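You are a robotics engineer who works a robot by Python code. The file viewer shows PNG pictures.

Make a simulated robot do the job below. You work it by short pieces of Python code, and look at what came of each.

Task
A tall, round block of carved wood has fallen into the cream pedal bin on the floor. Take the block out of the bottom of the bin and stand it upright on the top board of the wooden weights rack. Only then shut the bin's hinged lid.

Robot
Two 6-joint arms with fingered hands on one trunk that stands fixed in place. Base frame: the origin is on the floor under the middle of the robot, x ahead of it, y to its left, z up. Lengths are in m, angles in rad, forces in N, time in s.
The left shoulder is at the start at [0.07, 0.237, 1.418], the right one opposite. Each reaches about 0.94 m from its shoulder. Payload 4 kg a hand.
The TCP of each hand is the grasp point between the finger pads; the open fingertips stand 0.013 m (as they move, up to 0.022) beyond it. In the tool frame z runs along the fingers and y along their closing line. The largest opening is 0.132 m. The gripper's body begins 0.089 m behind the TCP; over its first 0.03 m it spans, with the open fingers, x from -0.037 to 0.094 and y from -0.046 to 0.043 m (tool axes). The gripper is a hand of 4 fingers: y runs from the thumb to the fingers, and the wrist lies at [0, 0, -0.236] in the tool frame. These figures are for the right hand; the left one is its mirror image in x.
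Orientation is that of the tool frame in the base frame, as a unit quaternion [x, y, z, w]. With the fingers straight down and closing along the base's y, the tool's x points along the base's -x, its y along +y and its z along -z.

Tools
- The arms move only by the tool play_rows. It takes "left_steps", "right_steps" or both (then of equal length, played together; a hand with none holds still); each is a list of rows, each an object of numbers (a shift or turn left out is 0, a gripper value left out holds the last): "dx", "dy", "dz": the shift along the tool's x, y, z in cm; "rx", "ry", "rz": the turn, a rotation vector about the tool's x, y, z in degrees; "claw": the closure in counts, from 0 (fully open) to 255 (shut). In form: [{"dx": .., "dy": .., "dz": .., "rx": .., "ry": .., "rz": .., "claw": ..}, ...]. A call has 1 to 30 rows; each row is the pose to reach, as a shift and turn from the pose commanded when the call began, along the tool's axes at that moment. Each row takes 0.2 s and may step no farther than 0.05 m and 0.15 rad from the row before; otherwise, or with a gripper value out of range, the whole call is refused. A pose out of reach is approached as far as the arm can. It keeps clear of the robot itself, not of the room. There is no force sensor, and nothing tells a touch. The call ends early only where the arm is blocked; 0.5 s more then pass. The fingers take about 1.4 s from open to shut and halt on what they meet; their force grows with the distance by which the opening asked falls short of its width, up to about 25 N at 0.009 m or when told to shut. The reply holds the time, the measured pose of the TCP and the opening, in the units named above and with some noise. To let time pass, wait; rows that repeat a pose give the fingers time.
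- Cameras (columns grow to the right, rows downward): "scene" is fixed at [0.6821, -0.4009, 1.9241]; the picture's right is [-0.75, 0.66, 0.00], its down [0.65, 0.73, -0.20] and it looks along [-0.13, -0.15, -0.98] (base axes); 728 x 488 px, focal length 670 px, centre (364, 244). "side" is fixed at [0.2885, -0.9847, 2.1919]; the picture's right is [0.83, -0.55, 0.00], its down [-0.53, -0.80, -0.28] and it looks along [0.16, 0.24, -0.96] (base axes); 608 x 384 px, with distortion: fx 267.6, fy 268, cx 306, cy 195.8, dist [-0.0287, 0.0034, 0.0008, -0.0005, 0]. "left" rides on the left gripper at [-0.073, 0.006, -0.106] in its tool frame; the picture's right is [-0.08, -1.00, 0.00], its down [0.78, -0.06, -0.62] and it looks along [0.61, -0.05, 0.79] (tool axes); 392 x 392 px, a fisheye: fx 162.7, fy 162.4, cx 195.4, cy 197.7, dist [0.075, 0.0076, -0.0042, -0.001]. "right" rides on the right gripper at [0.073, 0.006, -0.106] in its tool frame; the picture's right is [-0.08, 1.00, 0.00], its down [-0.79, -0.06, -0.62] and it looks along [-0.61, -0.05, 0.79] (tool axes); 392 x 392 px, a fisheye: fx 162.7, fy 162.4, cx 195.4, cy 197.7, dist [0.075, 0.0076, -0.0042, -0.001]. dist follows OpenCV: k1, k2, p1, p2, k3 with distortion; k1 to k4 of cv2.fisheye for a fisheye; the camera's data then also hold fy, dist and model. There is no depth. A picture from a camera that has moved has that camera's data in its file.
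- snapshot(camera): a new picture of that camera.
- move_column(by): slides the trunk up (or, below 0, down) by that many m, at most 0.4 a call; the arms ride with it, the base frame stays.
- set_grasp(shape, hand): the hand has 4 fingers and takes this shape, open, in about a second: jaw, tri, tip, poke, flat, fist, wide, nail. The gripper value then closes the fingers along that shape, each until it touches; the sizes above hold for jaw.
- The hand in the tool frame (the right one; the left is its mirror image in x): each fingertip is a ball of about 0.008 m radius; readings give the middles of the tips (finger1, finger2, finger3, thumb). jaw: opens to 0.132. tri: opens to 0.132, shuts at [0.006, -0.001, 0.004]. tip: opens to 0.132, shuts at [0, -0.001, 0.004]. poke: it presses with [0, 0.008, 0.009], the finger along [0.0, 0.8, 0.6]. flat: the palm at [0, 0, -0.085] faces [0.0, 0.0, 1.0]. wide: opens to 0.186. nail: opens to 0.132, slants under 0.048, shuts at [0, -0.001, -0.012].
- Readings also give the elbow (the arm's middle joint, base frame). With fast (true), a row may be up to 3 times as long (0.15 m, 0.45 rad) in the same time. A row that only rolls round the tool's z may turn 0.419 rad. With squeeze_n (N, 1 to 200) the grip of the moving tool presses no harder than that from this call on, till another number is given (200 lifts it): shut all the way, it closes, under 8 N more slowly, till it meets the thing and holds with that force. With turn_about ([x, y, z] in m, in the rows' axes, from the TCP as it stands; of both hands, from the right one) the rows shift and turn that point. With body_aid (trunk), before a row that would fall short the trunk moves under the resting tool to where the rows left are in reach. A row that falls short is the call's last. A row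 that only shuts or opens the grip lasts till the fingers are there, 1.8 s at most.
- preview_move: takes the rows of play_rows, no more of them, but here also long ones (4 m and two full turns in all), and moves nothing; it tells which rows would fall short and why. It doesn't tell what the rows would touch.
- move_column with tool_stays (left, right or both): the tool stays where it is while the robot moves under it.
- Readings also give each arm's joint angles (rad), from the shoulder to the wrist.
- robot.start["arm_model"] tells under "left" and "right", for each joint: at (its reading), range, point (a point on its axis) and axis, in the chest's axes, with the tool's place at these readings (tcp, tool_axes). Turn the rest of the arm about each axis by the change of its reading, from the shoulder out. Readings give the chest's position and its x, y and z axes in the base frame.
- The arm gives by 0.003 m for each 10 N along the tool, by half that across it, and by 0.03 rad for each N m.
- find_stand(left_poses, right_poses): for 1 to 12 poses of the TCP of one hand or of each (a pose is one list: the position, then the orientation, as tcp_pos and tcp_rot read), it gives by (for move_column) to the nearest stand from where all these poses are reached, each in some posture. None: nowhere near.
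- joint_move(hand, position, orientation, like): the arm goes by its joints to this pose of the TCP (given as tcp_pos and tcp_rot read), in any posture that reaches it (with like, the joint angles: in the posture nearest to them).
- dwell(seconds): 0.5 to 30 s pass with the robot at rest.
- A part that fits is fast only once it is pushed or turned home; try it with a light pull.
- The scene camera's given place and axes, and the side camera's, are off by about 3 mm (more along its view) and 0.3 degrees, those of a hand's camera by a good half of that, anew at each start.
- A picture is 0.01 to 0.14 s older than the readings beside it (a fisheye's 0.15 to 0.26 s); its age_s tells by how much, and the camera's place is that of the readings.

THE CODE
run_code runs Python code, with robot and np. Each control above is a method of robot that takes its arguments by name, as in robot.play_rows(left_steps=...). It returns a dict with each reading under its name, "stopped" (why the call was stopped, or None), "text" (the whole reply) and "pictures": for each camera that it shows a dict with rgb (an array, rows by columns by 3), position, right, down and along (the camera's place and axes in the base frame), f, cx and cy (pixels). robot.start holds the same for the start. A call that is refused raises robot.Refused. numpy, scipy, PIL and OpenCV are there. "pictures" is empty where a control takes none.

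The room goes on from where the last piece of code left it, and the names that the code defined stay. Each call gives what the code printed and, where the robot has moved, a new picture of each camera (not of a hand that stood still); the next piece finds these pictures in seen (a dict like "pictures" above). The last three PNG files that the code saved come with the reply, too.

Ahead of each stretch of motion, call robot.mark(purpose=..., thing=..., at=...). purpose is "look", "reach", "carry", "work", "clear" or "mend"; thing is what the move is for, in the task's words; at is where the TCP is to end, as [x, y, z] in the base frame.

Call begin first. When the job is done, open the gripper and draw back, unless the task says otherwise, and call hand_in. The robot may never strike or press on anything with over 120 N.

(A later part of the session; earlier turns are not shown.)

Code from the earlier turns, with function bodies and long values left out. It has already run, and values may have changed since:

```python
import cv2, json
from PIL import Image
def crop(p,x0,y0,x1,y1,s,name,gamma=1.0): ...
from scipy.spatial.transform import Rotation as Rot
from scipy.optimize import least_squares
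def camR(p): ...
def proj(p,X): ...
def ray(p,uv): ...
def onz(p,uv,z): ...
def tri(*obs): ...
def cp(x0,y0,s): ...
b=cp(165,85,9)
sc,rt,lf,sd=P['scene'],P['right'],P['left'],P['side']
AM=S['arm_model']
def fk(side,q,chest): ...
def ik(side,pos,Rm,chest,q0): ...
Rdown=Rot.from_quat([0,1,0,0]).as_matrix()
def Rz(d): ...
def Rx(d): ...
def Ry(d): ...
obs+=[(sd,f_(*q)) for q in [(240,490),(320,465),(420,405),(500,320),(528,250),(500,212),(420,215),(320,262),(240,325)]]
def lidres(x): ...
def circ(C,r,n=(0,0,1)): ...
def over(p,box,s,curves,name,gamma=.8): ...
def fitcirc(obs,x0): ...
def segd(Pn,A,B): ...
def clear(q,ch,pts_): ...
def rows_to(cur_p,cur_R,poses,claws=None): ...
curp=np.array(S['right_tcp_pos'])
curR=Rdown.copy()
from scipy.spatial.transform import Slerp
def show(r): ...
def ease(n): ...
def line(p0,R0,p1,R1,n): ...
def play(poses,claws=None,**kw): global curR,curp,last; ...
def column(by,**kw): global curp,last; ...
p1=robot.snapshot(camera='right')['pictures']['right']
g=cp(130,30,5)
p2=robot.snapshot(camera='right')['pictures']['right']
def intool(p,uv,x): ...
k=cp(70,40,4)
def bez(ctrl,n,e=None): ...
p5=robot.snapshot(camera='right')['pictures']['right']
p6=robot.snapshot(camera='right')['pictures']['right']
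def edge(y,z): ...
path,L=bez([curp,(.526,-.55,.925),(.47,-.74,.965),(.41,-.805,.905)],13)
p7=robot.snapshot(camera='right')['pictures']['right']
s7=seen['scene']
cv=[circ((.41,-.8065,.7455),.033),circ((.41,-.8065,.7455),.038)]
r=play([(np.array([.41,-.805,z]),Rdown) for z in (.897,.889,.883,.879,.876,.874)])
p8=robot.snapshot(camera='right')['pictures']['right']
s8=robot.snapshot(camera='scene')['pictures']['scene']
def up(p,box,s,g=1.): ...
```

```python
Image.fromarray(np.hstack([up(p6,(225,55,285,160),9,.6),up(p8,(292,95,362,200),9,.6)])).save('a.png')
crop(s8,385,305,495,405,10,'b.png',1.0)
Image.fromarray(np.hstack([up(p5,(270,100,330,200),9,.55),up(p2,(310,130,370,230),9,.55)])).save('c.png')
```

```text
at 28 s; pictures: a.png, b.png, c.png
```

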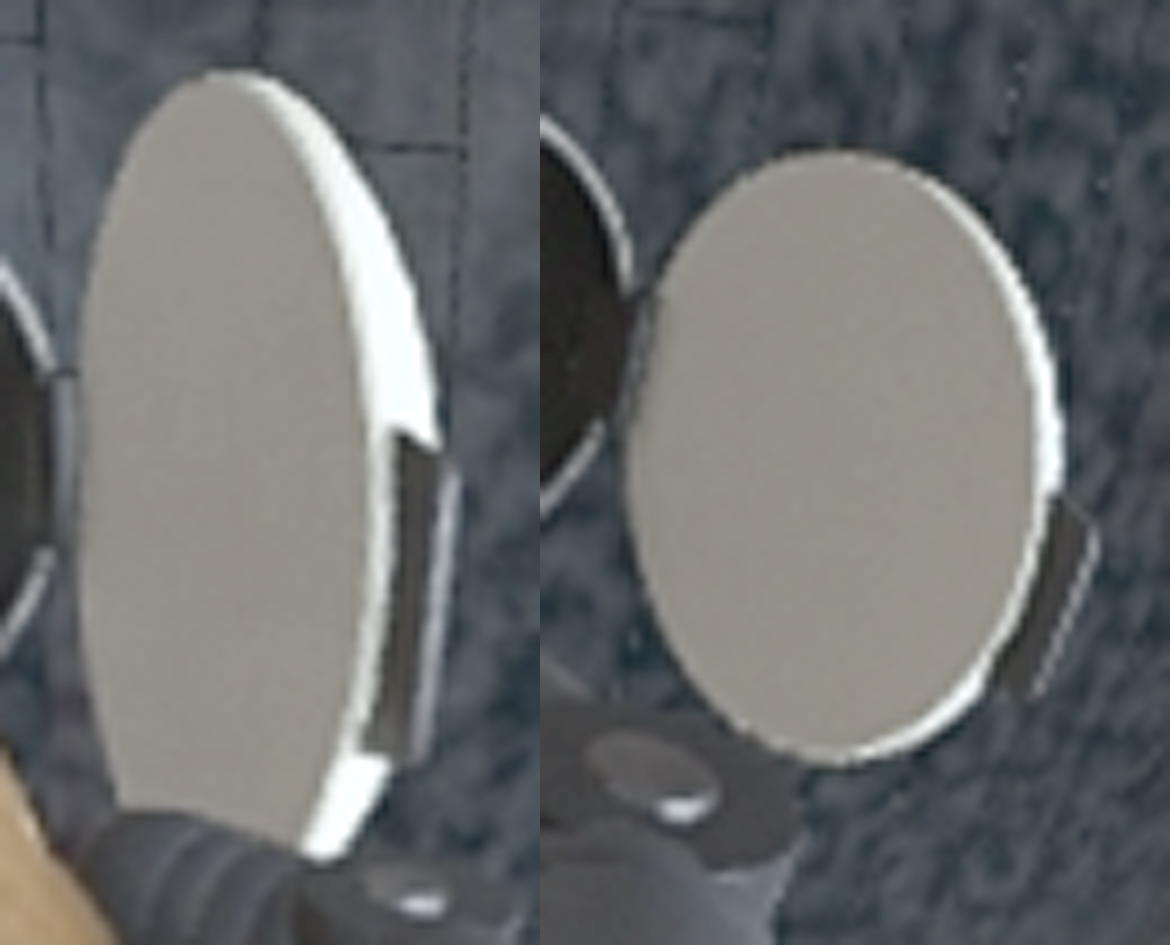

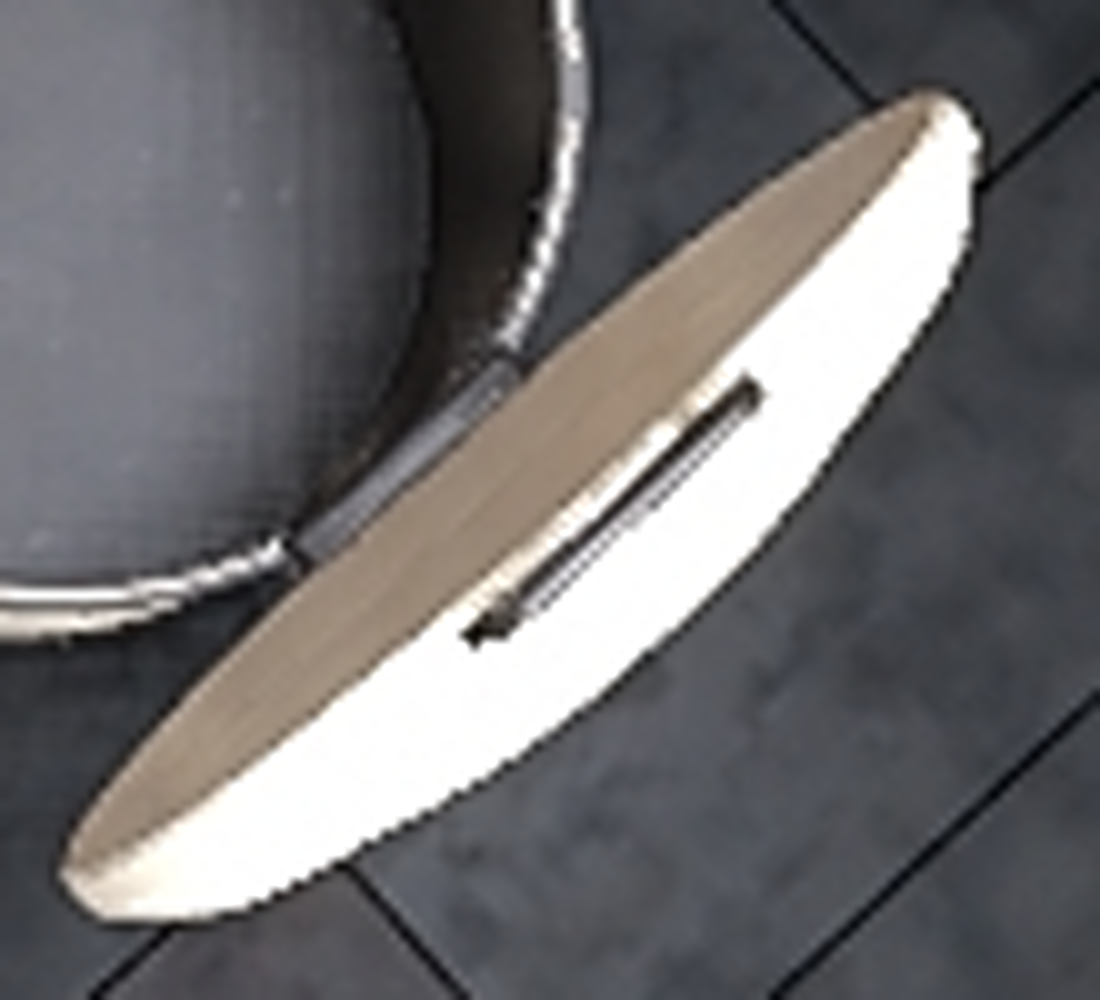

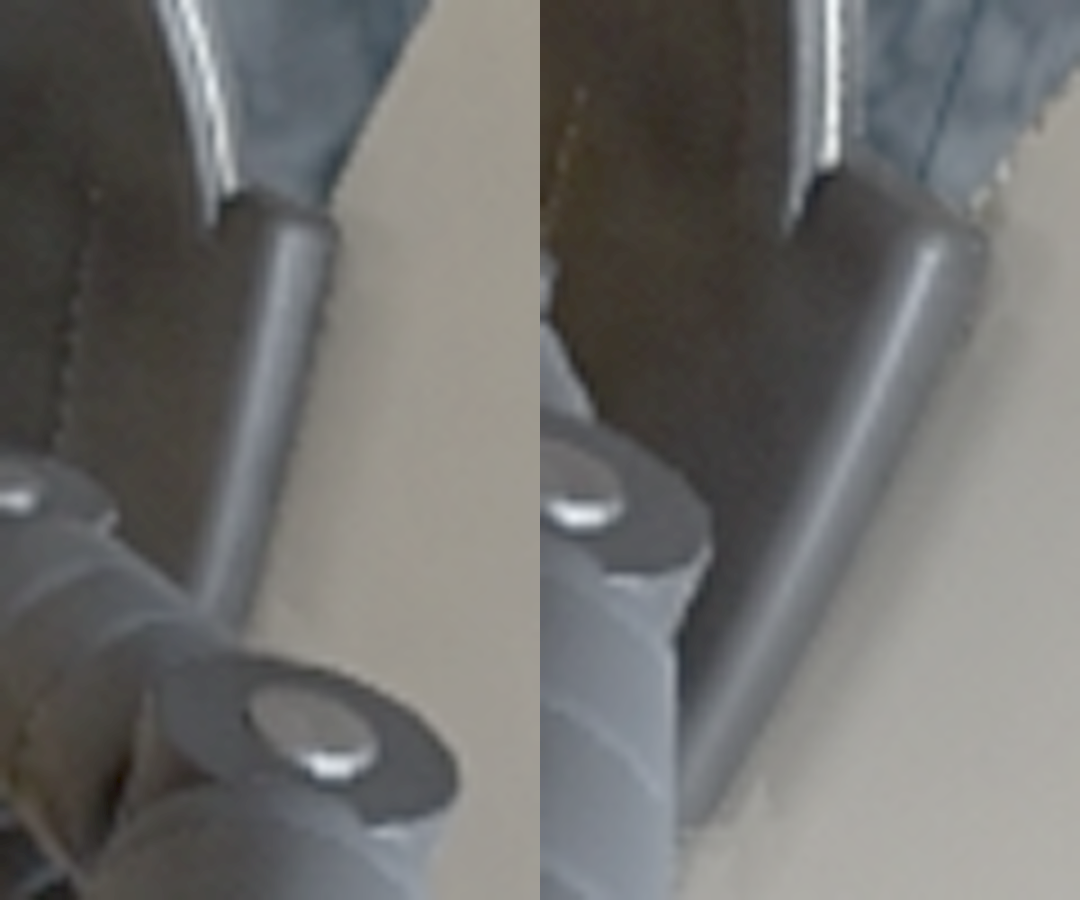

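```python
A6=cp(225,55,9); A8=lambda u,v:cp(292,95,9)(u-540,v); A1=cp(270,90,7); B8=cp(385,305,10)
C5=cp(270,100,9); C2=lambda u,v:cp(310,130,9)(u-540,v)
print('tab tip -x',tri((p6,A6(455,465)),(p8,A8(1100,535)),(p1,A1(570,372)),(s8,B8(760,398))))
print('tab tip +x',tri((p6,A6(422,760)),(p8,A8(1036,698)),(p1,A1(420,762)),(s8,B8(503,630))))
print('tab base -x',tri((p6,A6(393,428)),(p8,A8(1055,495)),(p1,A1(452,272))))
print('tab base +x',tri((p6,A6(358,752)),(p8,A8(992,680))))
print('hinge top -x',tri((p5,C5(305,222)),(p2,C2(950,240)),(p1,g(590,362)),(s8,B8(510,370))))
print('rim at hinge',tri((p5,C5(230,192)),(p2,C2(830,165)),(p1,g(574,358)),(s8,B8(507,345))))
obs2=[(p6,A6(*q)) for q in [(220,72),(130,135),(80,400),(82,600),(120,800),(310,820),(368,550),(350,300),(295,140)]]+[(p8,A8(*q)) for q in [(840,150),(690,235),(627,450),(690,680),(835,762),(990,650),(1035,420),(985,240)]]+[(p1,g(*q)) for q in [(780,110),(680,165),(610,340),(593,520),(640,750),(690,825),(995,490),(960,260),(880,145),(945,735)]]+[(p5,C5(*q)) for q in [(430,5),(335,195)]]
def lidres2(x):
    cx_,cy_,cz_,ang,yaw,r=x
    n=Rz(yaw)@np.array([0,np.sin(np.radians(ang)),np.cos(np.radians(ang))])
    C=np.array([cx_,cy_,cz_]); e1=Rz(yaw)@np.array([1,0,0]); e2=np.cross(n,e1)
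    t=np.linspace(0,2*np.pi,3000); pts=C+r*(np.outer(np.cos(t),e1)+np.outer(np.sin(t),e2))
    pr={}
    for p,uv in obs2+obs:
        if id(p) not in pr: pr[id(p)]=proj(p,pts)
    return [np.min(np.linalg.norm(pr[id(p)]-np.array(uv),axis=1)) for p,uv in obs2+obs]
r_=least_squares(lidres2,[.526,-.348,.47,94,0,.126],x_scale=[.01,.01,.01,2,2,.01]); print(r_.x,np.round(r_.fun,1))
```

```text
tab tip -x (array([ 0.4918, -0.3305,  0.6146]), [[-0.6, 0.8], [-0.1, -0.2], [-0.1, 1.3], [1.3, -0.4]])
tab tip +x (array([ 0.5583, -0.33  ,  0.6146]), [[-0.5, 0.9], [-0.3, 0.2], [-0.5, 0.1], [1.9, -0.3]])
tab base -x (array([ 0.4854, -0.336 ,  0.5937]), [[-0.4, 0.1], [-0.1, -0.6], [1.0, 1.8]])
tab base +x (array([ 0.559 , -0.3387,  0.5999]), [[0.1, -0.2], [-0.0, 0.1]])
hinge top -x (array([ 0.4914, -0.3608,  0.3554]), [[-1.3, 1.0], [-1.8, 0.3], [0.9, 1.2], [1.5, -1.3]])
rim at hinge (array([ 0.4894, -0.3657,  0.345 ]), [[-1.0, 0.1], [-0.6, 0.2], [0.7, 0.6], [0.5, -0.6]])
[ 0.5238 -0.348   0.4723 93.6224 -0.326   0.1249] [0.7 0.6 0.5 0.3 0.3 0.2 0.  0.1 0.2 0.  0.2 0.1 0.5 0.9 0.1 0.7 0.3 0.3
 0.2 0.3 0.6 0.2 0.9 1.9 0.2 0.9 0.4 0.9 0.9 1.4 0.1 1.1 0.4 1.2 1.1 0.3
 0.8 0.8 0.9 1.2 0.1 0.1 0.6 0.6 0.1 0.3 0.3 0.4 0.5 0.4 0.3 0.5 0.3 0.3
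 1.  0.3 0.1 0.  0.2 0.2 0.  0.1 0.1 0.4]
at 28 s; pictures: none, as the robot has not moved
```

```python
H=np.array([.524,-.3563,.3474])
def lidF(th):
    t=np.radians(th); return np.array([[1,0,0],[0,-np.cos(t),np.sin(t)],[0,np.sin(t),np.cos(t)]]).T  # columns e_x,e_r,e_n
def toolR(th,phi,p,rho=0):
    F=lidF(th); ph,pp=np.radians([phi,p]); m=F@np.array([np.cos(ph),-np.sin(ph),0]); n=F[:,2]
    z=np.cos(pp)*m-np.sin(pp)*n; y=np.sin(pp)*m+np.cos(pp)*n
    return np.stack([np.cross(y,z),y,z],1)@Rz(rho)
def lidpt(th,psi,R_,b_):
    s=np.radians(psi); return H+lidF(th)@np.array([-R_*np.sin(s),.125+R_*np.cos(s),b_])
def trial(cz,psi,ph0,ph1,p0,p1,verbose=False):
    ch=np.array([0,0,cz]); q=np.array([.1,.6,0,1.7,-2.5,1.5,1.5]); out=[]
    for th in np.linspace(94,5,10):
        s=(94-th)/89; R=toolR(th,ph0+(ph1-ph0)*s,p0+(p1-p0)*s); pos=lidpt(th,psi,.10,.01)
        q,er=ik('right',pos,R,ch,q); J=fk('right',q,ch)[2]; out.append(np.r_[th,q[[0,1,3,4,5,6]],er,J[3],J[5]])
    out=np.array(out)
    if verbose: print(np.array2string(out,precision=2,max_line_width=200))
    return out
for cz in (1.02,.95):
  for (ph0,p0) in ((60,0),(60,20),(45,20)):
    print(cz,ph0,p0); trial(cz,50,ph0,10,p0,25,True)
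```

```text
1.02 60 0
[[94.   -0.33  0.47  2.14 -2.86  1.26  1.81  0.01 -0.   -0.4   0.71  0.33 -0.33  0.74]
 [84.11 -0.44  0.7   2.1  -2.71  0.96  2.02  0.   -0.02 -0.47  0.76  0.31 -0.37  0.73]
 [74.22 -0.55  0.9   2.02 -2.6   0.62  2.2   0.   -0.02 -0.52  0.81  0.29 -0.42  0.71]
 [64.33 -0.62  0.98  1.9  -2.47  0.33  2.24  0.   -0.02 -0.53  0.84  0.28 -0.47  0.68]
 [54.44 -0.62  0.95  1.75 -1.87  0.15  1.75  0.   -0.03 -0.53  0.83  0.26 -0.5   0.65]
 [44.56 -0.57  0.88  1.59 -0.81  0.19  0.78  0.   -0.03 -0.51  0.81  0.25 -0.53  0.61]
 [34.67 -0.49  0.8   1.42 -0.5   0.31  0.56  0.   -0.02 -0.49  0.78  0.25 -0.55  0.58]
 [24.78 -0.41  0.72  1.25 -0.42  0.42  0.58  0.   -0.01 -0.47  0.76  0.24 -0.56  0.54]
 [14.89 -0.31  0.65  1.07 -0.41  0.52  0.67  0.    0.01 -0.45  0.74  0.24 -0.57  0.51]
 [ 5.   -0.2   0.59  0.88 -0.43  0.6   0.8   0.    0.04 -0.44  0.72  0.24 -0.57  0.48]]
1.02 60 20
[[94.   -0.31  0.59  2.16 -2.86  1.37  1.91  0.1   0.01 -0.44  0.73  0.34 -0.34  0.77]
 [84.11 -0.36  0.64  2.13 -2.86  1.2   2.05  0.05 -0.   -0.45  0.74  0.33 -0.36  0.75]
 [74.22 -0.44  0.72  2.08 -2.86  0.98  2.24  0.02 -0.02 -0.47  0.76  0.31 -0.38  0.72]
 [64.33 -0.54  0.83  2.   -2.86  0.69  2.48  0.   -0.03 -0.5   0.8   0.29 -0.42  0.7 ]
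 [54.44 -0.59  0.91  1.87 -2.79  0.4   2.62  0.   -0.03 -0.52  0.82  0.27 -0.46  0.67]
 [44.56 -0.58  0.89  1.71 -2.4   0.18  2.38  0.   -0.03 -0.51  0.81  0.26 -0.5   0.63]
 [34.67 -0.52  0.82  1.52 -1.05  0.15  1.13  0.   -0.03 -0.5   0.79  0.25 -0.53  0.6 ]
 [24.78 -0.43  0.74  1.33 -0.58  0.3   0.76  0.   -0.01 -0.48  0.77  0.25 -0.55  0.56]
 [14.89 -0.33  0.66  1.11 -0.47  0.46  0.74  0.    0.01 -0.46  0.74  0.24 -0.57  0.52]
 [ 5.   -0.2   0.59  0.88 -0.43  0.6   0.8   0.    0.04 -0.44  0.72  0.24 -0.57  0.48]]
1.02 45 20
[[94.   -0.4   0.65  2.15 -2.86  1.07  1.99  0.12 -0.01 -0.45  0.75  0.32 -0.36  0.75]
 [84.11 -0.43  0.7   2.1  -2.86  0.94  2.15  0.08 -0.02 -0.47  0.76  0.31 -0.37  0.73]
 [74.22 -0.48  0.76  2.03 -2.86  0.76  2.32  0.06 -0.02 -0.48  0.77  0.3  -0.4   0.71]
 [64.33 -0.53  0.8   1.92 -2.86  0.54  2.49  0.04 -0.03 -0.49  0.79  0.29 -0.43  0.68]
 [54.44 -0.56  0.82  1.81 -2.86  0.31  2.66  0.02 -0.03 -0.5   0.8   0.27 -0.46  0.65]
 [44.56 -0.57  0.82  1.69 -2.86  0.12  2.81  0.01 -0.04 -0.5   0.8   0.25 -0.49  0.62]
 [34.67 -0.57  0.79  1.58 -2.86 -0.02  2.95  0.01 -0.04 -0.49  0.79  0.24 -0.51  0.59]
 [24.78 -0.53  0.72  1.49 -2.81 -0.11  3.    0.04 -0.04 -0.47  0.77  0.23 -0.51  0.56]
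 [14.89 -0.49  0.65  1.42 -2.7  -0.13  3.    0.06 -0.04 -0.45  0.75  0.23 -0.5   0.54]
 [ 5.   -0.44  0.59  1.36 -2.58 -0.11  3.    0.08 -0.03 -0.44  0.74  0.23 -0.49  0.52]]
0.95 60 0
[[94.   -0.28  0.56  2.3  -2.82  1.45  1.91  0.    0.02 -0.43  0.65  0.33 -0.32  0.74]
 [84.11 -0.46  0.99  2.26 -2.63  1.01  2.29  0.    0.01 -0.54  0.76  0.31 -0.37  0.73]
 [74.22 -0.73  1.41  2.18 -2.86  0.54  2.93  0.    0.05 -0.59  0.89  0.29 -0.42  0.71]
 [64.33 -0.72  1.31  2.03 -2.86  0.33  2.95  0.02  0.03 -0.58  0.86  0.29 -0.46  0.67]
 [54.44 -0.72  1.23  1.88 -2.86  0.1   3.    0.02  0.01 -0.57  0.84  0.28 -0.5   0.64]
 [44.56 -0.81  1.25  1.8  -1.81 -0.16  2.11  0.    0.01 -0.58  0.85  0.25 -0.53  0.61]
 [34.67 -0.71  1.07  1.67 -2.68 -0.18  3.    0.   -0.02 -0.55  0.8   0.24 -0.55  0.58]
 [24.78 -0.68  0.98  1.62 -2.58 -0.2   3.    0.02 -0.03 -0.53  0.78  0.23 -0.55  0.55]
 [14.89 -0.63  0.88  1.57 -2.49 -0.16  3.    0.04 -0.04 -0.51  0.75  0.23 -0.54  0.53]
 [ 5.   -0.56  0.78  1.53 -2.38 -0.1   3.    0.06 -0.04 -0.49  0.72  0.23 -0.52  0.51]]
0.95 60 20
[[94.   -0.26  0.66  2.33 -2.86  1.56  1.99  0.08  0.03 -0.46  0.67  0.33 -0.33  0.76]
 [84.11 -0.33  0.73  2.3  -2.86  1.39  2.16  0.03  0.01 -0.48  0.69  0.32 -0.34  0.74]
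 [74.22 -0.46  0.9   2.26 -2.86  1.11  2.44  0.01 -0.   -0.52  0.74  0.31 -0.37  0.72]
 [64.33 -0.62  1.18  2.16 -2.86  0.75  2.85  0.01  0.02 -0.57  0.82  0.3  -0.42  0.7 ]
 [54.44 -0.66  1.2   2.01 -2.86  0.47  3.    0.02  0.02 -0.57  0.83  0.3  -0.46  0.66]
 [44.56 -0.67  1.13  1.84 -2.79  0.2   3.    0.02  0.   -0.56  0.81  0.28 -0.51  0.62]
 [34.67 -0.73  1.12  1.75 -1.3  -0.07  1.67  0.   -0.01 -0.56  0.81  0.25 -0.53  0.6 ]
 [24.78 -0.62  0.97  1.58 -0.02  0.14  0.44  0.   -0.02 -0.53  0.77  0.25 -0.55  0.56]
 [14.89 -0.52  0.85  1.42 -0.22  0.28  0.71  0.   -0.02 -0.5   0.73  0.24 -0.57  0.52]
 [ 5.   -0.42  0.74  1.25 -0.29  0.39  0.87  0.   -0.01 -0.48  0.7   0.24 -0.57  0.48]]
0.95 45 20
[[94.   -0.37  0.81  2.35 -2.86  1.3   2.17  0.1   0.01 -0.5   0.71  0.31 -0.34  0.75]
 [84.11 -0.42  0.88  2.3  -2.86  1.16  2.36  0.07  0.01 -0.51  0.73  0.31 -0.36  0.74]
 [74.22 -0.48  0.97  2.23 -2.86  0.97  2.57  0.05  0.   -0.53  0.76  0.31 -0.38  0.71]
 [64.33 -0.54  1.04  2.12 -2.86  0.74  2.76  0.05  0.   -0.55  0.78  0.31 -0.42  0.69]
 [54.44 -0.58  1.06  1.97 -2.86  0.47  2.91  0.05 -0.   -0.55  0.79  0.3  -0.46  0.65]
 [44.56 -0.61  1.01  1.81 -2.86  0.2   3.    0.04 -0.01 -0.54  0.78  0.28 -0.5   0.61]
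 [34.67 -0.72  1.06  1.76 -1.12 -0.14  1.46  0.   -0.02 -0.55  0.8   0.25 -0.52  0.59]
 [24.78 -0.64  0.95  1.61 -2.58 -0.11  3.    0.   -0.03 -0.53  0.76  0.24 -0.54  0.55]
 [14.89 -0.61  0.87  1.57 -2.48 -0.13  3.    0.03 -0.04 -0.51  0.74  0.23 -0.53  0.53]
 [ 5.   -0.56  0.78  1.53 -2.38 -0.1   3.    0.06 -0.04 -0.49  0.72  0.23 -0.52  0.51]]
at 28 s; pictures: none, as the robot has not moved
```

```python
import time
m_=AM['right']; PT=np.array(m_['point']); AX=np.array(m_['axis'],float); AT=np.array(m_['at']); idx=[0,1,3,4,5,6]
def fkv(Q,ch):
    n=len(Q); R=np.tile(np.eye(3),(n,1,1)); t=np.zeros((n,3)); J={}
    for j,i in enumerate(idx):
        J[i]=R@PT[i]+t+ch
        Ri=Rot.from_rotvec(np.outer(Q[:,j]-AT[i],AX[i]/np.linalg.norm(AX[i]))).as_matrix()
        t=np.einsum('nij,nj->ni',R,PT[i]-Ri@PT[i])+t; R=R@Ri
    return R@np.array(m_['tcp'])+t+ch,R@np.array(m_['tool_axes']).T,J
TH=np.linspace(94,5,10); Fs=np.array([lidF(t_) for t_ in TH])
def optim(cz,psi,tilt=27):
    ch=np.array([0,0,cz]); tg=np.array([lidpt(t_,psi,.10,.01) for t_ in TH]); hp=lambda v:np.maximum(v,0)
    def dec(R):
        L_=np.einsum('nji,njk->nik',Fs,R); z=L_[:,:,2]; y=L_[:,:,1]
        p=np.degrees(np.arcsin(-z[:,2])); phi=np.degrees(np.arctan2(-z[:,1],z[:,0])); rho=np.degrees(np.arctan2(-L_[:,2,0],L_[:,2,1]))
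        return phi,p,rho,np.degrees(np.arccos(np.clip(y[:,2],-1,1)))
    def res(x):
        Q=x.reshape(-1,6); pos,R,J=fkv(Q,ch); phi,p,rho,tl=dec(R)
        ax=J[5]-J[4]; ax/=np.linalg.norm(ax,axis=1)[:,None]; cuff=J[5]-.08*ax
        return np.r_[300*(pos-tg).ravel(),np.diff(Q,axis=0).ravel(),2*np.diff(Q,2,axis=0).ravel(),.3*hp(tl-tilt),.3*hp(abs(rho)-10),.01*rho,.3*hp(-p-15),
                     .1*hp(abs(phi-(90-psi))-35),10*hp(.5-Q[:,4]),10*hp(-2.65-Q[:,3]),10*hp(Q[:,1]-1.25),10*hp(Q[:,2]-2.3),10*hp(.45-Q[:,2]),
                     100*hp(-.645-(J[5][:,1]-.042)),100*hp(-.645-(cuff[:,1]-.064)),.2*(p[-1]-25),.1*rho[-1]]
    x0=np.linspace([-.3,.6,2.0,-2.5,1.2,1.7],[-.1,.6,.9,-.8,.6,1.],10)
    r=least_squares(res,x0.ravel(),max_nfev=80); Q=r.x.reshape(-1,6); pos,R,J=fkv(Q,ch)
    print(cz,psi,round(r.cost,3)); o_=np.c_[TH,Q,np.array(dec(R)).T,J[3],J[5]]
    print(np.array2string(o_,precision=2,max_line_width=200)); return o_
t0=time.time()
for cz in (1.05,1.0,.93):
    optim(cz,50)
print(time.time()-t0)
```

```text
1.05 50 0.474
[[ 94.    -0.37   0.62   1.99  -2.47   0.98   1.64  58.32 -15.16   2.89  15.43  -0.01  -0.45   0.77   0.33  -0.38   0.73]
 [ 84.11  -0.36   0.78   1.91  -2.22   0.93   1.57  62.71 -10.47   8.03  13.17   0.01  -0.49   0.8    0.34  -0.43   0.74]
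 [ 74.22  -0.35   0.87   1.79  -1.98   0.89   1.49  65.1   -5.26   8.13   9.68   0.02  -0.51   0.82   0.35  -0.48   0.73]
 [ 64.33  -0.35   0.91   1.66  -1.75   0.83   1.39  64.64   0.11   5.34   5.34   0.02  -0.52   0.83   0.35  -0.52   0.72]
 [ 54.44  -0.34   0.91   1.51  -1.53   0.78   1.28  61.15   5.65   1.67   5.89   0.02  -0.52   0.83   0.33  -0.56   0.69]
 [ 44.56  -0.33   0.87   1.36  -1.31   0.74   1.16  54.8   11.32  -1.55  11.42   0.02  -0.51   0.82   0.31  -0.59   0.65]
 [ 34.67  -0.3    0.8    1.21  -1.09   0.7    1.04  45.95  16.76  -3.58  17.13   0.03  -0.49   0.8    0.29  -0.6    0.61]
 [ 24.78  -0.25   0.72   1.04  -0.87   0.68   0.93  35.09  21.28  -4.15  21.66   0.03  -0.47   0.78   0.27  -0.6    0.57]
 [ 14.89  -0.18   0.63   0.86  -0.65   0.68   0.82  22.54  24.26  -3.01  24.43   0.05  -0.45   0.76   0.25  -0.59   0.52]
 [  5.    -0.09   0.54   0.67  -0.43   0.68   0.72   8.49  25.44  -0.14  25.44   0.07  -0.42   0.74   0.24  -0.57   0.48]]
1.0 50 0.482
[[ 94.    -0.4    0.77   2.12  -2.44   0.98   1.83  57.22 -15.17   0.8   15.19  -0.    -0.49   0.75   0.32  -0.38   0.73]
 [ 84.11  -0.4    0.95   2.04  -2.21   0.91   1.77  62.07  -9.42   7.26  11.87   0.02  -0.53   0.8    0.34  -0.43   0.74]
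 [ 74.22  -0.42   1.06   1.93  -1.98   0.83   1.7   64.78  -3.19   8.2    8.79   0.03  -0.55   0.83   0.35  -0.47   0.73]
 [ 64.33  -0.44   1.11   1.82  -1.76   0.74   1.61  64.56   3.08   6.04   6.78   0.03  -0.56   0.84   0.35  -0.51   0.72]
 [ 54.44  -0.47   1.11   1.7   -1.55   0.66   1.51  61.1    9.29   2.93   9.73   0.03  -0.56   0.84   0.33  -0.55   0.7 ]
 [ 44.56  -0.48   1.06   1.58  -1.35   0.58   1.39  54.47  15.31   0.22  15.31   0.02  -0.55   0.83   0.31  -0.57   0.66]
 [ 34.67  -0.46   0.97   1.46  -1.14   0.52   1.26  45.41  20.68  -1.45  20.72   0.01  -0.53   0.8    0.29  -0.59   0.62]
 [ 24.78  -0.41   0.86   1.32  -0.92   0.51   1.14  35.39  24.45  -2.25  24.55   0.01  -0.51   0.77   0.27  -0.6    0.58]
 [ 14.89  -0.34   0.75   1.16  -0.7    0.54   1.01  24.6   26.09  -1.9   26.15   0.01  -0.48   0.74   0.25  -0.6    0.53]
 [  5.    -0.26   0.64   0.97  -0.48   0.58   0.89  12.75  25.47  -0.2   25.47   0.03  -0.45   0.71   0.24  -0.58   0.48]]
0.93 50 5.587
[[ 94.    -0.24   0.93   2.21  -2.25   1.3    2.06  67.19 -15.05  -3.07  15.35   0.05  -0.52   0.71   0.36  -0.38   0.75]
 [ 84.11  -0.23   1.04   2.16  -2.15   1.28   2.04  71.05  -3.97   1.82   4.37   0.06  -0.55   0.75   0.37  -0.4    0.76]
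 [ 74.22  -0.24   1.13   2.08  -2.06   1.24   2.01  73.79   6.33   3.66   7.31   0.06  -0.56   0.77   0.38  -0.43   0.76]
 [ 64.33  -0.26   1.19   1.98  -1.95   1.18   1.97  75.37  15.15   3.44  15.52   0.07  -0.57   0.79   0.39  -0.47   0.75]
 [ 54.44  -0.31   1.24   1.87  -1.81   1.08   1.89  75.19  21.85   1.96  21.93   0.06  -0.58   0.81   0.39  -0.51   0.73]
 [ 44.56  -0.39   1.28   1.74  -1.61   0.91   1.78  71.29  26.39   0.8   26.4    0.06  -0.58   0.82   0.38  -0.55   0.7 ]
 [ 34.67  -0.53   1.3    1.65  -1.33   0.62   1.61  59.74  29.09   1.83  29.14   0.05  -0.58   0.83   0.34  -0.59   0.66]
 [ 24.78  -0.6    1.17   1.56  -0.88   0.39   1.36  41.    28.24  -2.2   28.32   0.02  -0.57   0.8    0.29  -0.6    0.59]
 [ 14.89  -0.52   0.95   1.4   -0.46   0.42   1.14  25.66  24.79  -9.85  26.56  -0.01  -0.53   0.73   0.25  -0.6    0.52]
 [  5.    -0.44   0.81   1.25  -0.34   0.48   0.93  15.56  23.83  -0.24  23.83  -0.01  -0.5    0.69   0.24  -0.59   0.47]]
4.398691892623901
at 28 s; pictures: none, as the robot has not moved
```

```python
def dome(th,hd,edge_=.010):
    pts=[]
    for R_ in np.linspace(0.005,.125,25):
        b_=edge_+(hd-edge_)*(1-(R_/.125)**2)
        for s in np.linspace(0,2*np.pi,120,endpoint=False): pts.append([R_*np.sin(s),.125+R_*np.cos(s),b_])
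    return H+np.array(pts)@lidF(th).T
def hull3(p,pts):
    uv=proj(p,pts); hh=cv2.convexHull(uv.astype(np.float32),returnPoints=False)[:,0]; return pts[np.r_[hh,hh[0]]]
over(s8,(385,305,495,405),10,[hull3(s8,dome(94,.035)),circ(H+lidF(94)@[0,.125,0],.125,lidF(94)[:,2])],'a.png',1.0)
over(p6,(225,55,285,160),9,[hull3(p6,dome(94,.035)),circ(H+lidF(94)@[0,.125,0],.125,lidF(94)[:,2])],'b.png',.6)
O=optim(1.05,50)
R0=toolR(94,58,-15,3); P0=lidpt(94,50,.10,.01); print(R0,P0)
pre=P0-.07*R0[:,2]+[0,0,.168]
path,L=bez([(.41,-.805,.874),(.41,-.805,1.06),(.52,-.72,1.0),(.50,-.50,.88),pre],20); print(L)
sl=Slerp([0,1],Rot.from_matrix([Rdown,R0])); q=last['right_joint angles']
for i,p_ in enumerate(path):
    s=np.clip((i-8)/11,0,1); s=3*s*s-2*s**3
    q,er=ik('right',p_,sl(s).as_matrix(),np.array([0,0,1.218]),q); print(p_,q.round(2),round(er,4))
```

```text
1.05 50 0.474
[[ 94.    -0.37   0.62   1.99  -2.47   0.98   1.64  58.32 -15.16   2.89  15.43  -0.01  -0.45   0.77   0.33  -0.38   0.73]
 [ 84.11  -0.36   0.78   1.91  -2.22   0.93   1.57  62.71 -10.47   8.03  13.17   0.01  -0.49   0.8    0.34  -0.43   0.74]
 [ 74.22  -0.35   0.87   1.79  -1.98   0.89   1.49  65.1   -5.26   8.13   9.68   0.02  -0.51   0.82   0.35  -0.48   0.73]
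 [ 64.33  -0.35   0.91   1.66  -1.75   0.83   1.39  64.64   0.11   5.34   5.34   0.02  -0.52   0.83   0.35  -0.52   0.72]
 [ 54.44  -0.34   0.91   1.51  -1.53   0.78   1.28  61.15   5.65   1.67   5.89   0.02  -0.52   0.83   0.33  -0.56   0.69]
 [ 44.56  -0.33   0.87   1.36  -1.31   0.74   1.16  54.8   11.32  -1.55  11.42   0.02  -0.51   0.82   0.31  -0.59   0.65]
 [ 34.67  -0.3    0.8    1.21  -1.09   0.7    1.04  45.95  16.76  -3.58  17.13   0.03  -0.49   0.8    0.29  -0.6    0.61]
 [ 24.78  -0.25   0.72   1.04  -0.87   0.68   0.93  35.09  21.28  -4.15  21.66   0.03  -0.47   0.78   0.27  -0.6    0.57]
 [ 14.89  -0.18   0.63   0.86  -0.65   0.68   0.82  22.54  24.26  -3.01  24.43   0.05  -0.45   0.76   0.25  -0.59   0.52]
 [  5.    -0.09   0.54   0.67  -0.43   0.68   0.72   8.49  25.44  -0.14  25.44   0.07  -0.42   0.74   0.24  -0.57   0.48]]
[[-0.8541 -0.0926  0.5119]
 [ 0.0143  0.9795  0.201 ]
 [-0.52    0.179  -0.8352]] [ 0.4474 -0.3331  0.5355]
0.6232032409175942
[ 0.4104 -0.8047  0.8918] [ 0.5   1.17  0.    0.8  -2.2   1.68  0.87] 0.0
[ 0.4122 -0.8031  0.9137] [ 0.52  1.18  0.    0.83 -2.2   1.72  0.89] 0.0
[ 0.4167 -0.7987  0.9387] [ 0.56  1.19  0.    0.86 -2.21  1.78  0.9 ] 0.0
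[ 0.4259 -0.7879  0.9639] [ 0.61  1.19  0.    0.91 -2.23  1.84  0.93] 0.0
[ 0.4404 -0.7659  0.981 ] [ 0.63  1.18  0.    0.99 -2.24  1.9   1.  ] 0.0
[ 0.4552 -0.7354  0.9834] [ 0.59  1.16  0.    1.09 -2.2   1.93  1.1 ] 0.0
[ 0.4664 -0.7022  0.9755] [ 0.53  1.15  0.    1.21 -2.14  1.93  1.22] 0.0
[ 0.4739 -0.668   0.9621] [ 0.46  1.14  0.    1.32 -2.09  1.91  1.33] 0.0
[ 0.4781 -0.6336  0.9457] [ 0.39  1.13  0.    1.42 -2.06  1.89  1.43] 0.0
[ 0.4795 -0.5994  0.9273] [ 0.31  1.12  0.    1.53 -2.03  1.85  1.53] 0.0
[ 0.4782 -0.5656  0.908 ] [ 0.2   1.14  0.    1.64 -1.97  1.75  1.63] 0.0
[ 0.4747 -0.5329  0.8884] [ 0.08  1.18  0.    1.75 -1.92  1.61  1.73] 0.0
[ 0.4693 -0.5014  0.8687] [-0.07  1.25  0.    1.85 -1.88  1.42  1.82] 0.0
[ 0.4624 -0.4716  0.8496] [-0.23  1.34  0.    1.94 -1.87  1.19  1.92] 0.0
[ 0.4543 -0.444   0.8312] [-0.4   1.45  0.    2.03 -1.9   0.94  2.04] 0.0
[ 0.4454 -0.4187  0.814 ] [-0.53  1.49  0.    2.09 -2.03  0.76  2.18] 0.0
[ 0.4362 -0.3961  0.7982] [-0.56  1.39  0.    2.14 -2.19  0.74  2.23] 0.0
[ 0.4272 -0.3765  0.784 ] [-0.57  1.26  0.    2.17 -2.31  0.75  2.22] 0.0
[ 0.4188 -0.3602  0.7719] [-0.58  1.13  0.    2.18 -2.4   0.77  2.18] 0.0
[ 0.4116 -0.3472  0.762 ] [-0.58  1.03  0.    2.19 -2.45  0.8   2.12] 0.0
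at 28 s; pictures: a.png, b.png
```

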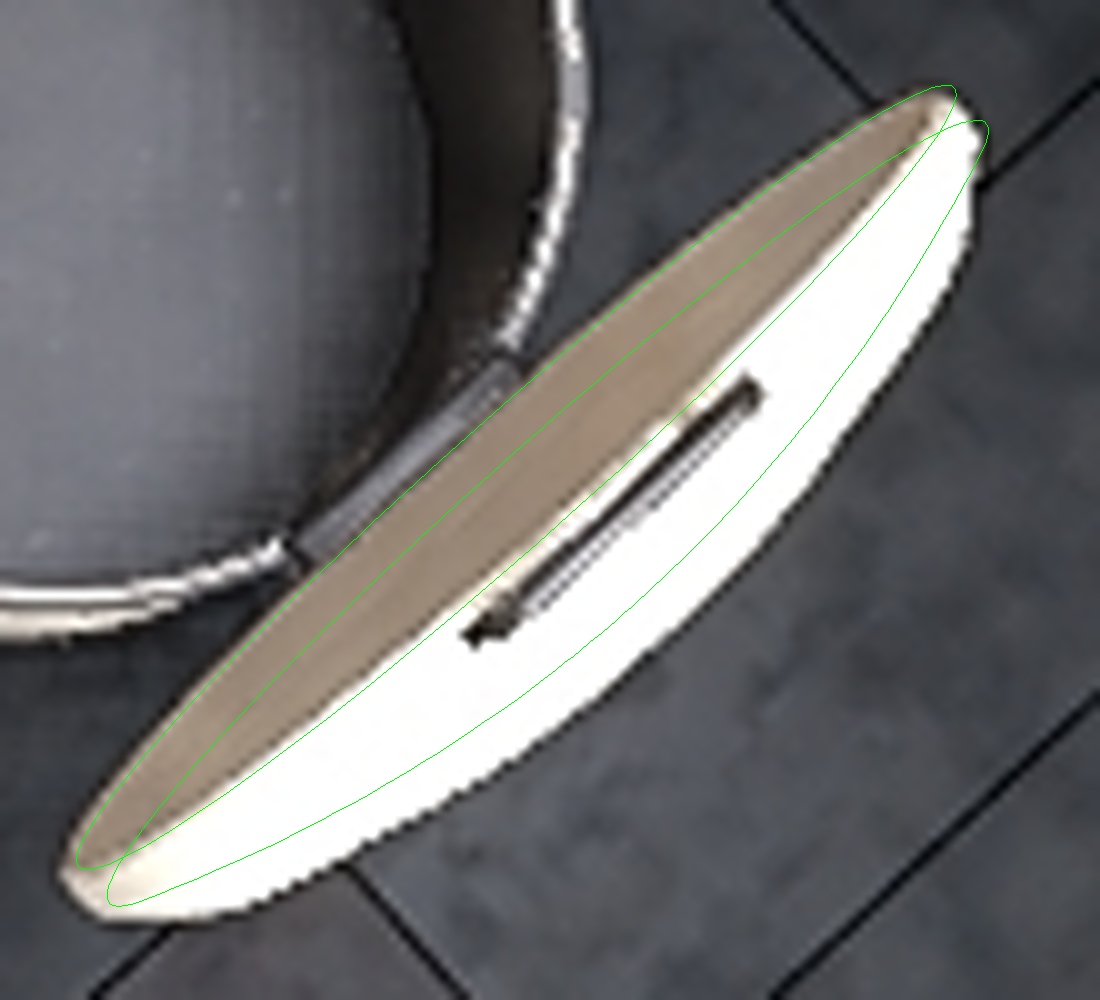

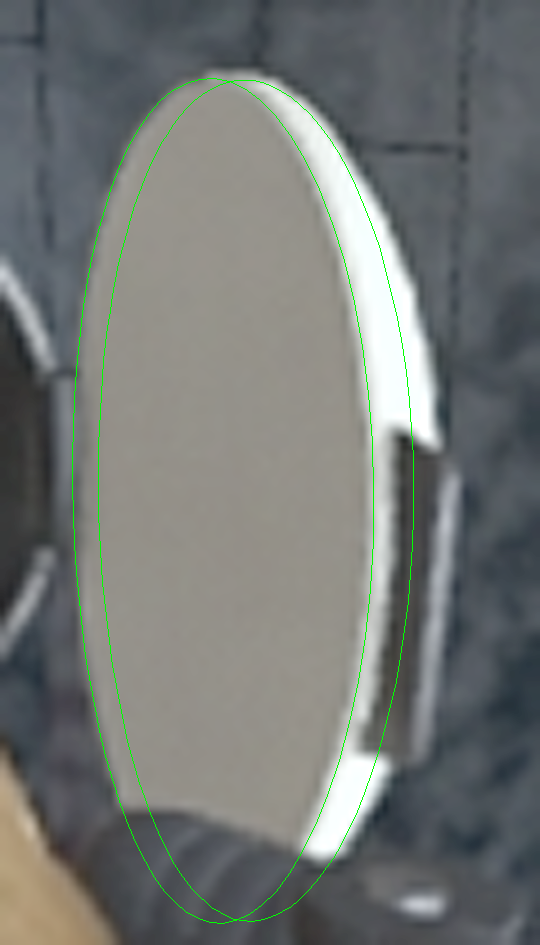

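```python
def dome2(th,hd,e_,pw):
    R_,s=np.meshgrid(np.linspace(0.002,.125,40),np.linspace(0,2*np.pi,120,endpoint=False)); R_=R_.ravel(); s=s.ravel()
    b_=e_+(hd-e_)*(1-(R_/.125)**pw)
    return H+np.c_[R_*np.sin(s),.125+R_*np.cos(s),b_]@lidF(th).T
sil=[(s8,B8(*q)) for q in [(975,180),(945,300),(870,410),(760,545),(620,680),(480,785),(340,865),(200,918)]]+[(p6,A6(*q)) for q in [(330,130),(385,220),(420,315),(438,420)]]+[(p8,A8(*q)) for q in [(1045,330),(1062,430)]]+[(p1,A1(*q)) for q in [(432,5),(462,130),(473,250)]]+[(rt,b(*q)) for q in [(790,335),(830,450),(848,570)]]
def dres(x):
    pts=dome2(94,*x); hs={}; out=[]
    for p,uv in sil:
        if id(p) not in hs: hs[id(p)]=cv2.convexHull(proj(p,pts).astype(np.float32))
        out.append(cv2.pointPolygonTest(hs[id(p)],(float(uv[0]),float(uv[1])),True))
    return out
r_=least_squares(dres,[.045,.012,2.],diff_step=.02); print(r_.x,np.round(r_.fun,1)); DM=r_.x
def topb(R_): return DM[1]+(DM[0]-DM[1])*(1-(np.minimum(R_,.125)/.125)**DM[2])
print([round(topb(v),4) for v in (.08,.09,.1,.11,.12)])
tp=np.array(last['right_tcp_pos']); tR=Rot.from_quat(last['right_tcp_rot']).as_matrix()
print('thumb',intool(p8,k(222,612),.011),intool(p8,k(85,745),.012),'finger',intool(p8,k(803,455),.033),intool(p8,k(938,562),.034))
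```

```text
[0.0379 0.0101 5.3996] [ 1.2  0.7  0.8 -0.2 -0.6 -0.2  0.4 -0.8 -0.6 -0.4 -0.6 -0.5 -0.3 -0.1
 -0.1  0.3  0.2  0.3  0.5 -0.3]
[np.float64(0.0354), np.float64(0.0332), np.float64(0.0296), np.float64(0.0239), np.float64(0.0156)]
thumb [ 0.011  -0.0514 -0.0159] [ 0.012  -0.0626 -0.049 ] finger [ 0.033   0.0477 -0.0144] [ 0.034   0.0519 -0.0475]
at 28 s; pictures: none, as the robot has not moved
```

```python
from scipy.interpolate import PchipInterpolator as PC
def handpts(gap):
    ty=gap/2+.009; th_=[];fi=[]
    def chain(x,s,my):
        A=np.array([x,s*ty,.0045]); C=np.array([x,s*my,-.049]); B=A+(C-A)*.38+[0,s*.002,0]; D=np.array([x,s*.032,-.09])
        return [np.r_[a_+(b_-a_)*t_,r0+(r1-r0)*t_] for a_,b_,r0,r1 in((A,B,.008,.009),(B,C,.009,.011),(C,D,.011,.012)) for t_ in np.linspace(0,1,8)]
    return np.array(chain(0,-1,.059)),np.array(sum([chain(x,1,.049) for x in(-.023,0,.023)],[]))
prof=np.array([(R_,topb(R_)) for R_ in np.linspace(0,.125,120)]+[(.125,b_) for b_ in np.linspace(0,.01,10)]+[(R_,0) for R_ in np.linspace(0,.125,120)])
def lidgap(W,th):
    L_=(W[:,:3]-H)@lidF(th); R_=np.hypot(L_[:,0],L_[:,1]-.125); d_=np.min(np.hypot(R_[:,None]-prof[:,0],L_[:,2][:,None]-prof[:,1]),axis=1)
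    ins=(R_<.125)&(L_[:,2]>0)&(L_[:,2]<topb(R_)); return np.min(np.where(ins,-d_,d_)-W[:,3])
def bingap(W):
    R_=np.hypot(W[:,0]-.524,W[:,1]+.4812); return np.min(np.hypot(np.maximum(abs(R_-.1215)-.004,0),np.maximum(W[:,2]-.346,0))-W[:,3])
def world(Hp,pos,R): return np.c_[pos+Hp[:,:3]@R.T,Hp[:,3]]
fphi=PC([5,15,25,35,45,55,65,75,85,94],[9,22.5,35,46,54.5,60.5,63.5,64,63,62]); fp=PC([5,25,45,65,94],[24,20.5,11.5,0.5,-14]); frho=PC([5,25,45,65,80,94],[0,-3,-1,4,5,3])
def arcpose(th,Rth=None,gap=None,db=0):
    s=(94-th)/89; R=toolR(th,float(fphi(th)),float(fp(th)),float(frho(th)))
    gap=.046+.005*s if gap is None else gap; Rth=.094+.014*s if Rth is None else Rth
    thumb=lidpt(th,50,Rth,-.0085+db); return thumb-R@np.array([0,-(gap/2+.009),.0045]),R,gap
q=[-.37,.62,0,1.99,-2.47,.98,1.64]
for th in (94,85,75,65,55,45,35,25,15,10,6):
    pos,R,gp=arcpose(th); T,Fi=handpts(gp); T=world(T,pos,R); Fi=world(Fi,pos,R)
    q,er=ik('right',pos,R,np.array([0,0,1.05]),q); J=fk('right',q,np.array([0,0,1.05]))[2]
    print(th,pos.round(3),'thumb',round(lidgap(T,th),4),'fing',round(lidgap(Fi,th),4),'bin',round(bingap(T),4),q.round(2),round(er,4),J[5].round(3))
```

```text
94 [ 0.448 -0.321  0.542] thumb 0.0005 fing 0.0142 bin 0.1803 [-0.32  0.57  0.    2.02 -2.53  1.13  1.77] 0.0 [ 0.34  -0.364  0.748]
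85 [ 0.449 -0.351  0.545] thumb 0.0005 fing 0.0135 bin 0.1783 [-0.34  0.73  0.    1.96 -2.32  1.01  1.84] 0.0 [ 0.343 -0.409  0.748]
75 [ 0.449 -0.384  0.542] thumb 0.0005 fing 0.0134 bin 0.1729 [-0.36  0.86  0.    1.86 -2.07  0.89  1.8 ] 0.0 [ 0.346 -0.458  0.741]
65 [ 0.449 -0.416  0.533] thumb 0.0005 fing 0.0137 bin 0.1637 [-0.37  0.92  0.    1.73 -1.82  0.8   1.65] 0.0 [ 0.343 -0.504  0.725]
55 [ 0.448 -0.445  0.518] thumb 0.0005 fing 0.0143 bin 0.1489 [-0.38  0.93  0.    1.59 -1.58  0.74  1.43] 0.0 [ 0.332 -0.542  0.7  ]
45 [ 0.447 -0.472  0.498] thumb 0.0005 fing 0.0145 bin 0.1275 [-0.37  0.89  0.    1.45 -1.34  0.68  1.19] 0.0 [ 0.312 -0.572  0.665]
35 [ 0.448 -0.495  0.475] thumb 0.0005 fing 0.013 bin 0.1001 [-0.34  0.82  0.    1.3  -1.11  0.65  1.  ] 0.0 [ 0.29  -0.59   0.624]
25 [ 0.449 -0.515  0.449] thumb 0.0005 fing 0.0107 bin 0.0682 [-0.29  0.74  0.    1.12 -0.86  0.64  0.83] 0.0 [ 0.268 -0.595  0.577]
15 [ 0.45  -0.532  0.42 ] thumb 0.0005 fing 0.0096 bin 0.0341 [-0.22  0.64  0.    0.93 -0.62  0.66  0.74] 0.0 [ 0.249 -0.589  0.53 ]
10 [ 0.451 -0.54   0.405] thumb 0.0005 fing 0.0096 bin 0.0167 [-0.17  0.6   0.    0.83 -0.52  0.67  0.73] 0.0 [ 0.243 -0.582  0.508]
6 [ 0.451 -0.545  0.392] thumb 0.0005 fing 0.0099 bin 0.003 [-0.13  0.57  0.    0.75 -0.44  0.67  0.73] 0.0 [ 0.239 -0.574  0.492]
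at 28 s; pictures: none, as the robot has not moved
```

```python
P0,R0,g0=arcpose(94,db=-.007); pre=P0+[0,0,.168]; print(P0)
ctrl=[(.41,-.805,.874),(.405,-.81,1.075),(.52,-.73,1.0),(.50,-.48,.87),pre]
NN=22
path,L=bez(ctrl,NN); sl=Slerp([0,1],Rot.from_matrix([Rdown,R0])); q=last['right_joint angles']; go=[]
for i,p_ in enumerate(path):
    s=np.clip((i-8)/(NN-9),0,1); s=.5*s+.5*(3*s*s-2*s**3); go.append((p_,sl(s).as_matrix()))
    q,er=ik('right',p_,go[-1][1],np.array([0,0,1.218]),q); print(p_,q.round(2),round(er,4))
print(robot.preview_move(right_steps=rows_to(curp,curR,go))['text'])
```

```text
[ 0.4478 -0.3282  0.5428]
[ 0.4099 -0.8052  0.8913] [ 0.5   1.17  0.    0.8  -2.2   1.68  0.87] 0.0
[ 0.4108 -0.8046  0.9123] [ 0.52  1.18  0.    0.83 -2.2   1.72  0.88] 0.0
[ 0.4138 -0.802   0.9364] [ 0.56  1.2   0.    0.85 -2.21  1.77  0.89] 0.0
[ 0.4206 -0.7948  0.9619] [ 0.62  1.2   0.    0.88 -2.24  1.83  0.91] 0.0
[ 0.4332 -0.7777  0.9827] [ 0.65  1.18  0.    0.94 -2.25  1.89  0.96] 0.0
[ 0.4484 -0.7501  0.9886] [ 0.63  1.17  0.    1.04 -2.22  1.93  1.05] 0.0
[ 0.461  -0.719   0.9823] [ 0.57  1.16  0.    1.15 -2.17  1.93  1.16] 0.0
[ 0.4704 -0.6868  0.9698] [ 0.5   1.15  0.    1.26 -2.12  1.92  1.27] 0.0
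[ 0.4772 -0.6543  0.9537] [ 0.43  1.13  0.    1.36 -2.09  1.9   1.37] 0.0
[ 0.4818 -0.6217  0.9354] [ 0.34  1.13  0.    1.46 -2.03  1.85  1.47] 0.0
[ 0.4843 -0.5892  0.9157] [ 0.26  1.13  0.    1.56 -1.99  1.77  1.56] 0.0
[ 0.4851 -0.5572  0.8951] [ 0.17  1.13  0.    1.65 -1.97  1.69  1.64] 0.0
[ 0.4844 -0.526   0.874 ] [ 0.09  1.12  0.    1.73 -1.97  1.6   1.72] 0.0
[ 0.4824 -0.4959  0.8527] [ 0.02  1.1   0.    1.81 -2.    1.51  1.78] 0.0
[ 0.4794 -0.4672  0.8315] [-0.05  1.06  0.    1.87 -2.05  1.44  1.82] 0.0
[ 0.4755 -0.4402  0.8107] [-0.11  1.01  0.    1.93 -2.11  1.38  1.86] 0.0
[ 0.4709 -0.4152  0.7906] [-0.16  0.94  0.    1.97 -2.19  1.32  1.87] 0.0
[ 0.4661 -0.3924  0.7715] [-0.2   0.87  0.    2.   -2.27  1.27  1.87] 0.0
[ 0.4611 -0.3722  0.7535] [-0.24  0.79  0.    2.01 -2.35  1.23  1.86] 0.0
[ 0.4562 -0.3546  0.7372] [-0.28  0.72  0.    2.02 -2.41  1.18  1.83] 0.0
[ 0.4517 -0.3399  0.7228] [-0.31  0.65  0.    2.02 -2.47  1.14  1.8 ] 0.0
[ 0.4478 -0.3282  0.7108] [-0.33  0.6   0.    2.02 -2.51  1.11  1.77] 0.0
every row is in reach
right fingertips at the last pose, as now bent (base frame): [[0.426, -0.292, 0.7], [0.446, -0.285, 0.712], [0.467, -0.292, 0.721], [0.451, -0.374, 0.698]]
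at 28 s; pictures: scene, side
```

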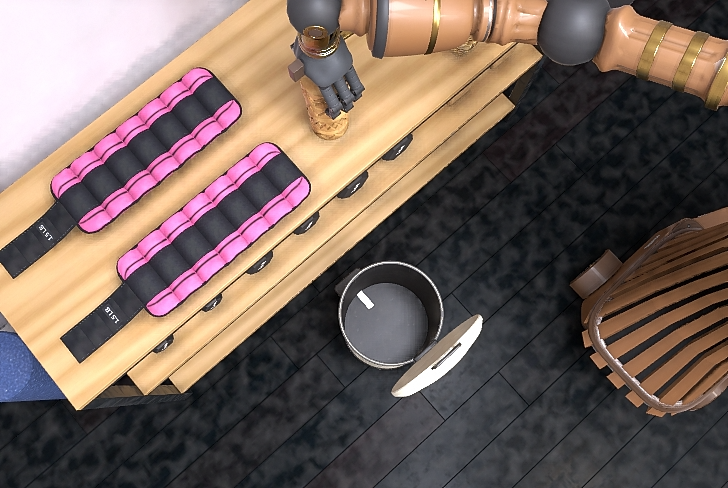

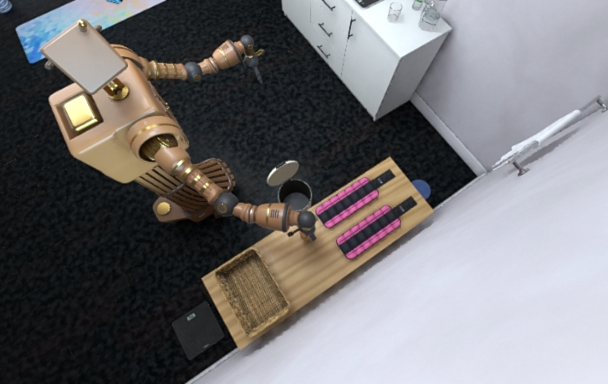

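```python
robot.mark(purpose='clear',thing='round block of carved wood',at=[.433,-.778,.983])
r=play([(curp,curR)],[35])
```

```text
stopped None t 29.9 tcp [0.4087, -0.8075, 0.8715] [0.0, 1.0, 0.001, 0.0] gap 0.1134 
 q [0.489, 1.15, 0.0, 0.777, -2.201, 1.642, 0.859] elbow [0.1654, -0.5662, 1.1033] chest [0.0012, -0.0003, 1.2174] left [0.7, 0.2377, 0.7721]
at 30 s; pictures: scene, right, side
```

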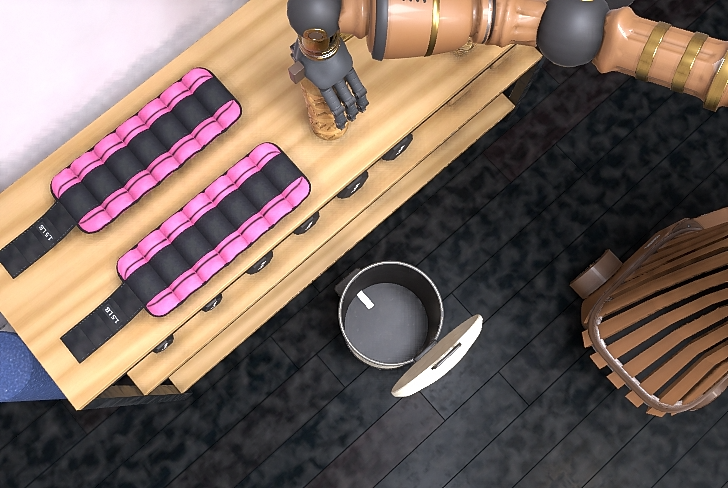

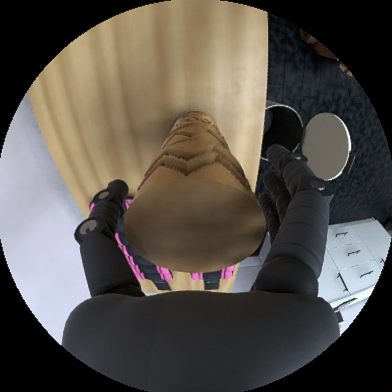

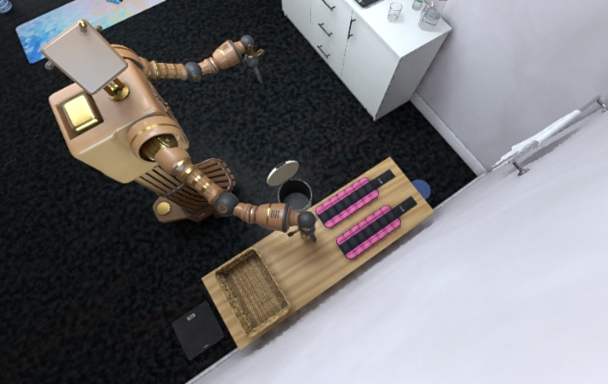

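```python
robot.mark(purpose='reach',thing="bin's hinged lid",at=[float(v) for v in P0.round(3)])
cl=[35]*9+list(np.linspace(38,80,NN-9))
r=play(go,cl)
p9=robot.snapshot(camera='right')['pictures']['right']
over(p9,(0,0,392,392),3,[circ(H+lidF(94)@[0,.125,0],.125,lidF(94)[:,2]),hull3(p9,dome2(94,*DM))],'a.png',.8)
```

```text
stopped None t 34.8 tcp [0.4459, -0.3294, 0.7067] [-0.013, 0.967, 0.091, 0.239] gap 0.0897 
 q [-0.337, 0.599, 0.0, 2.016, -2.508, 1.096, 1.773] elbow [-0.0004, -0.4423, 0.9239] chest [0.0012, -0.0004, 1.2174] left [0.6994, 0.2369, 0.7726]
at 35 s; pictures: scene, right, side, a.png
```

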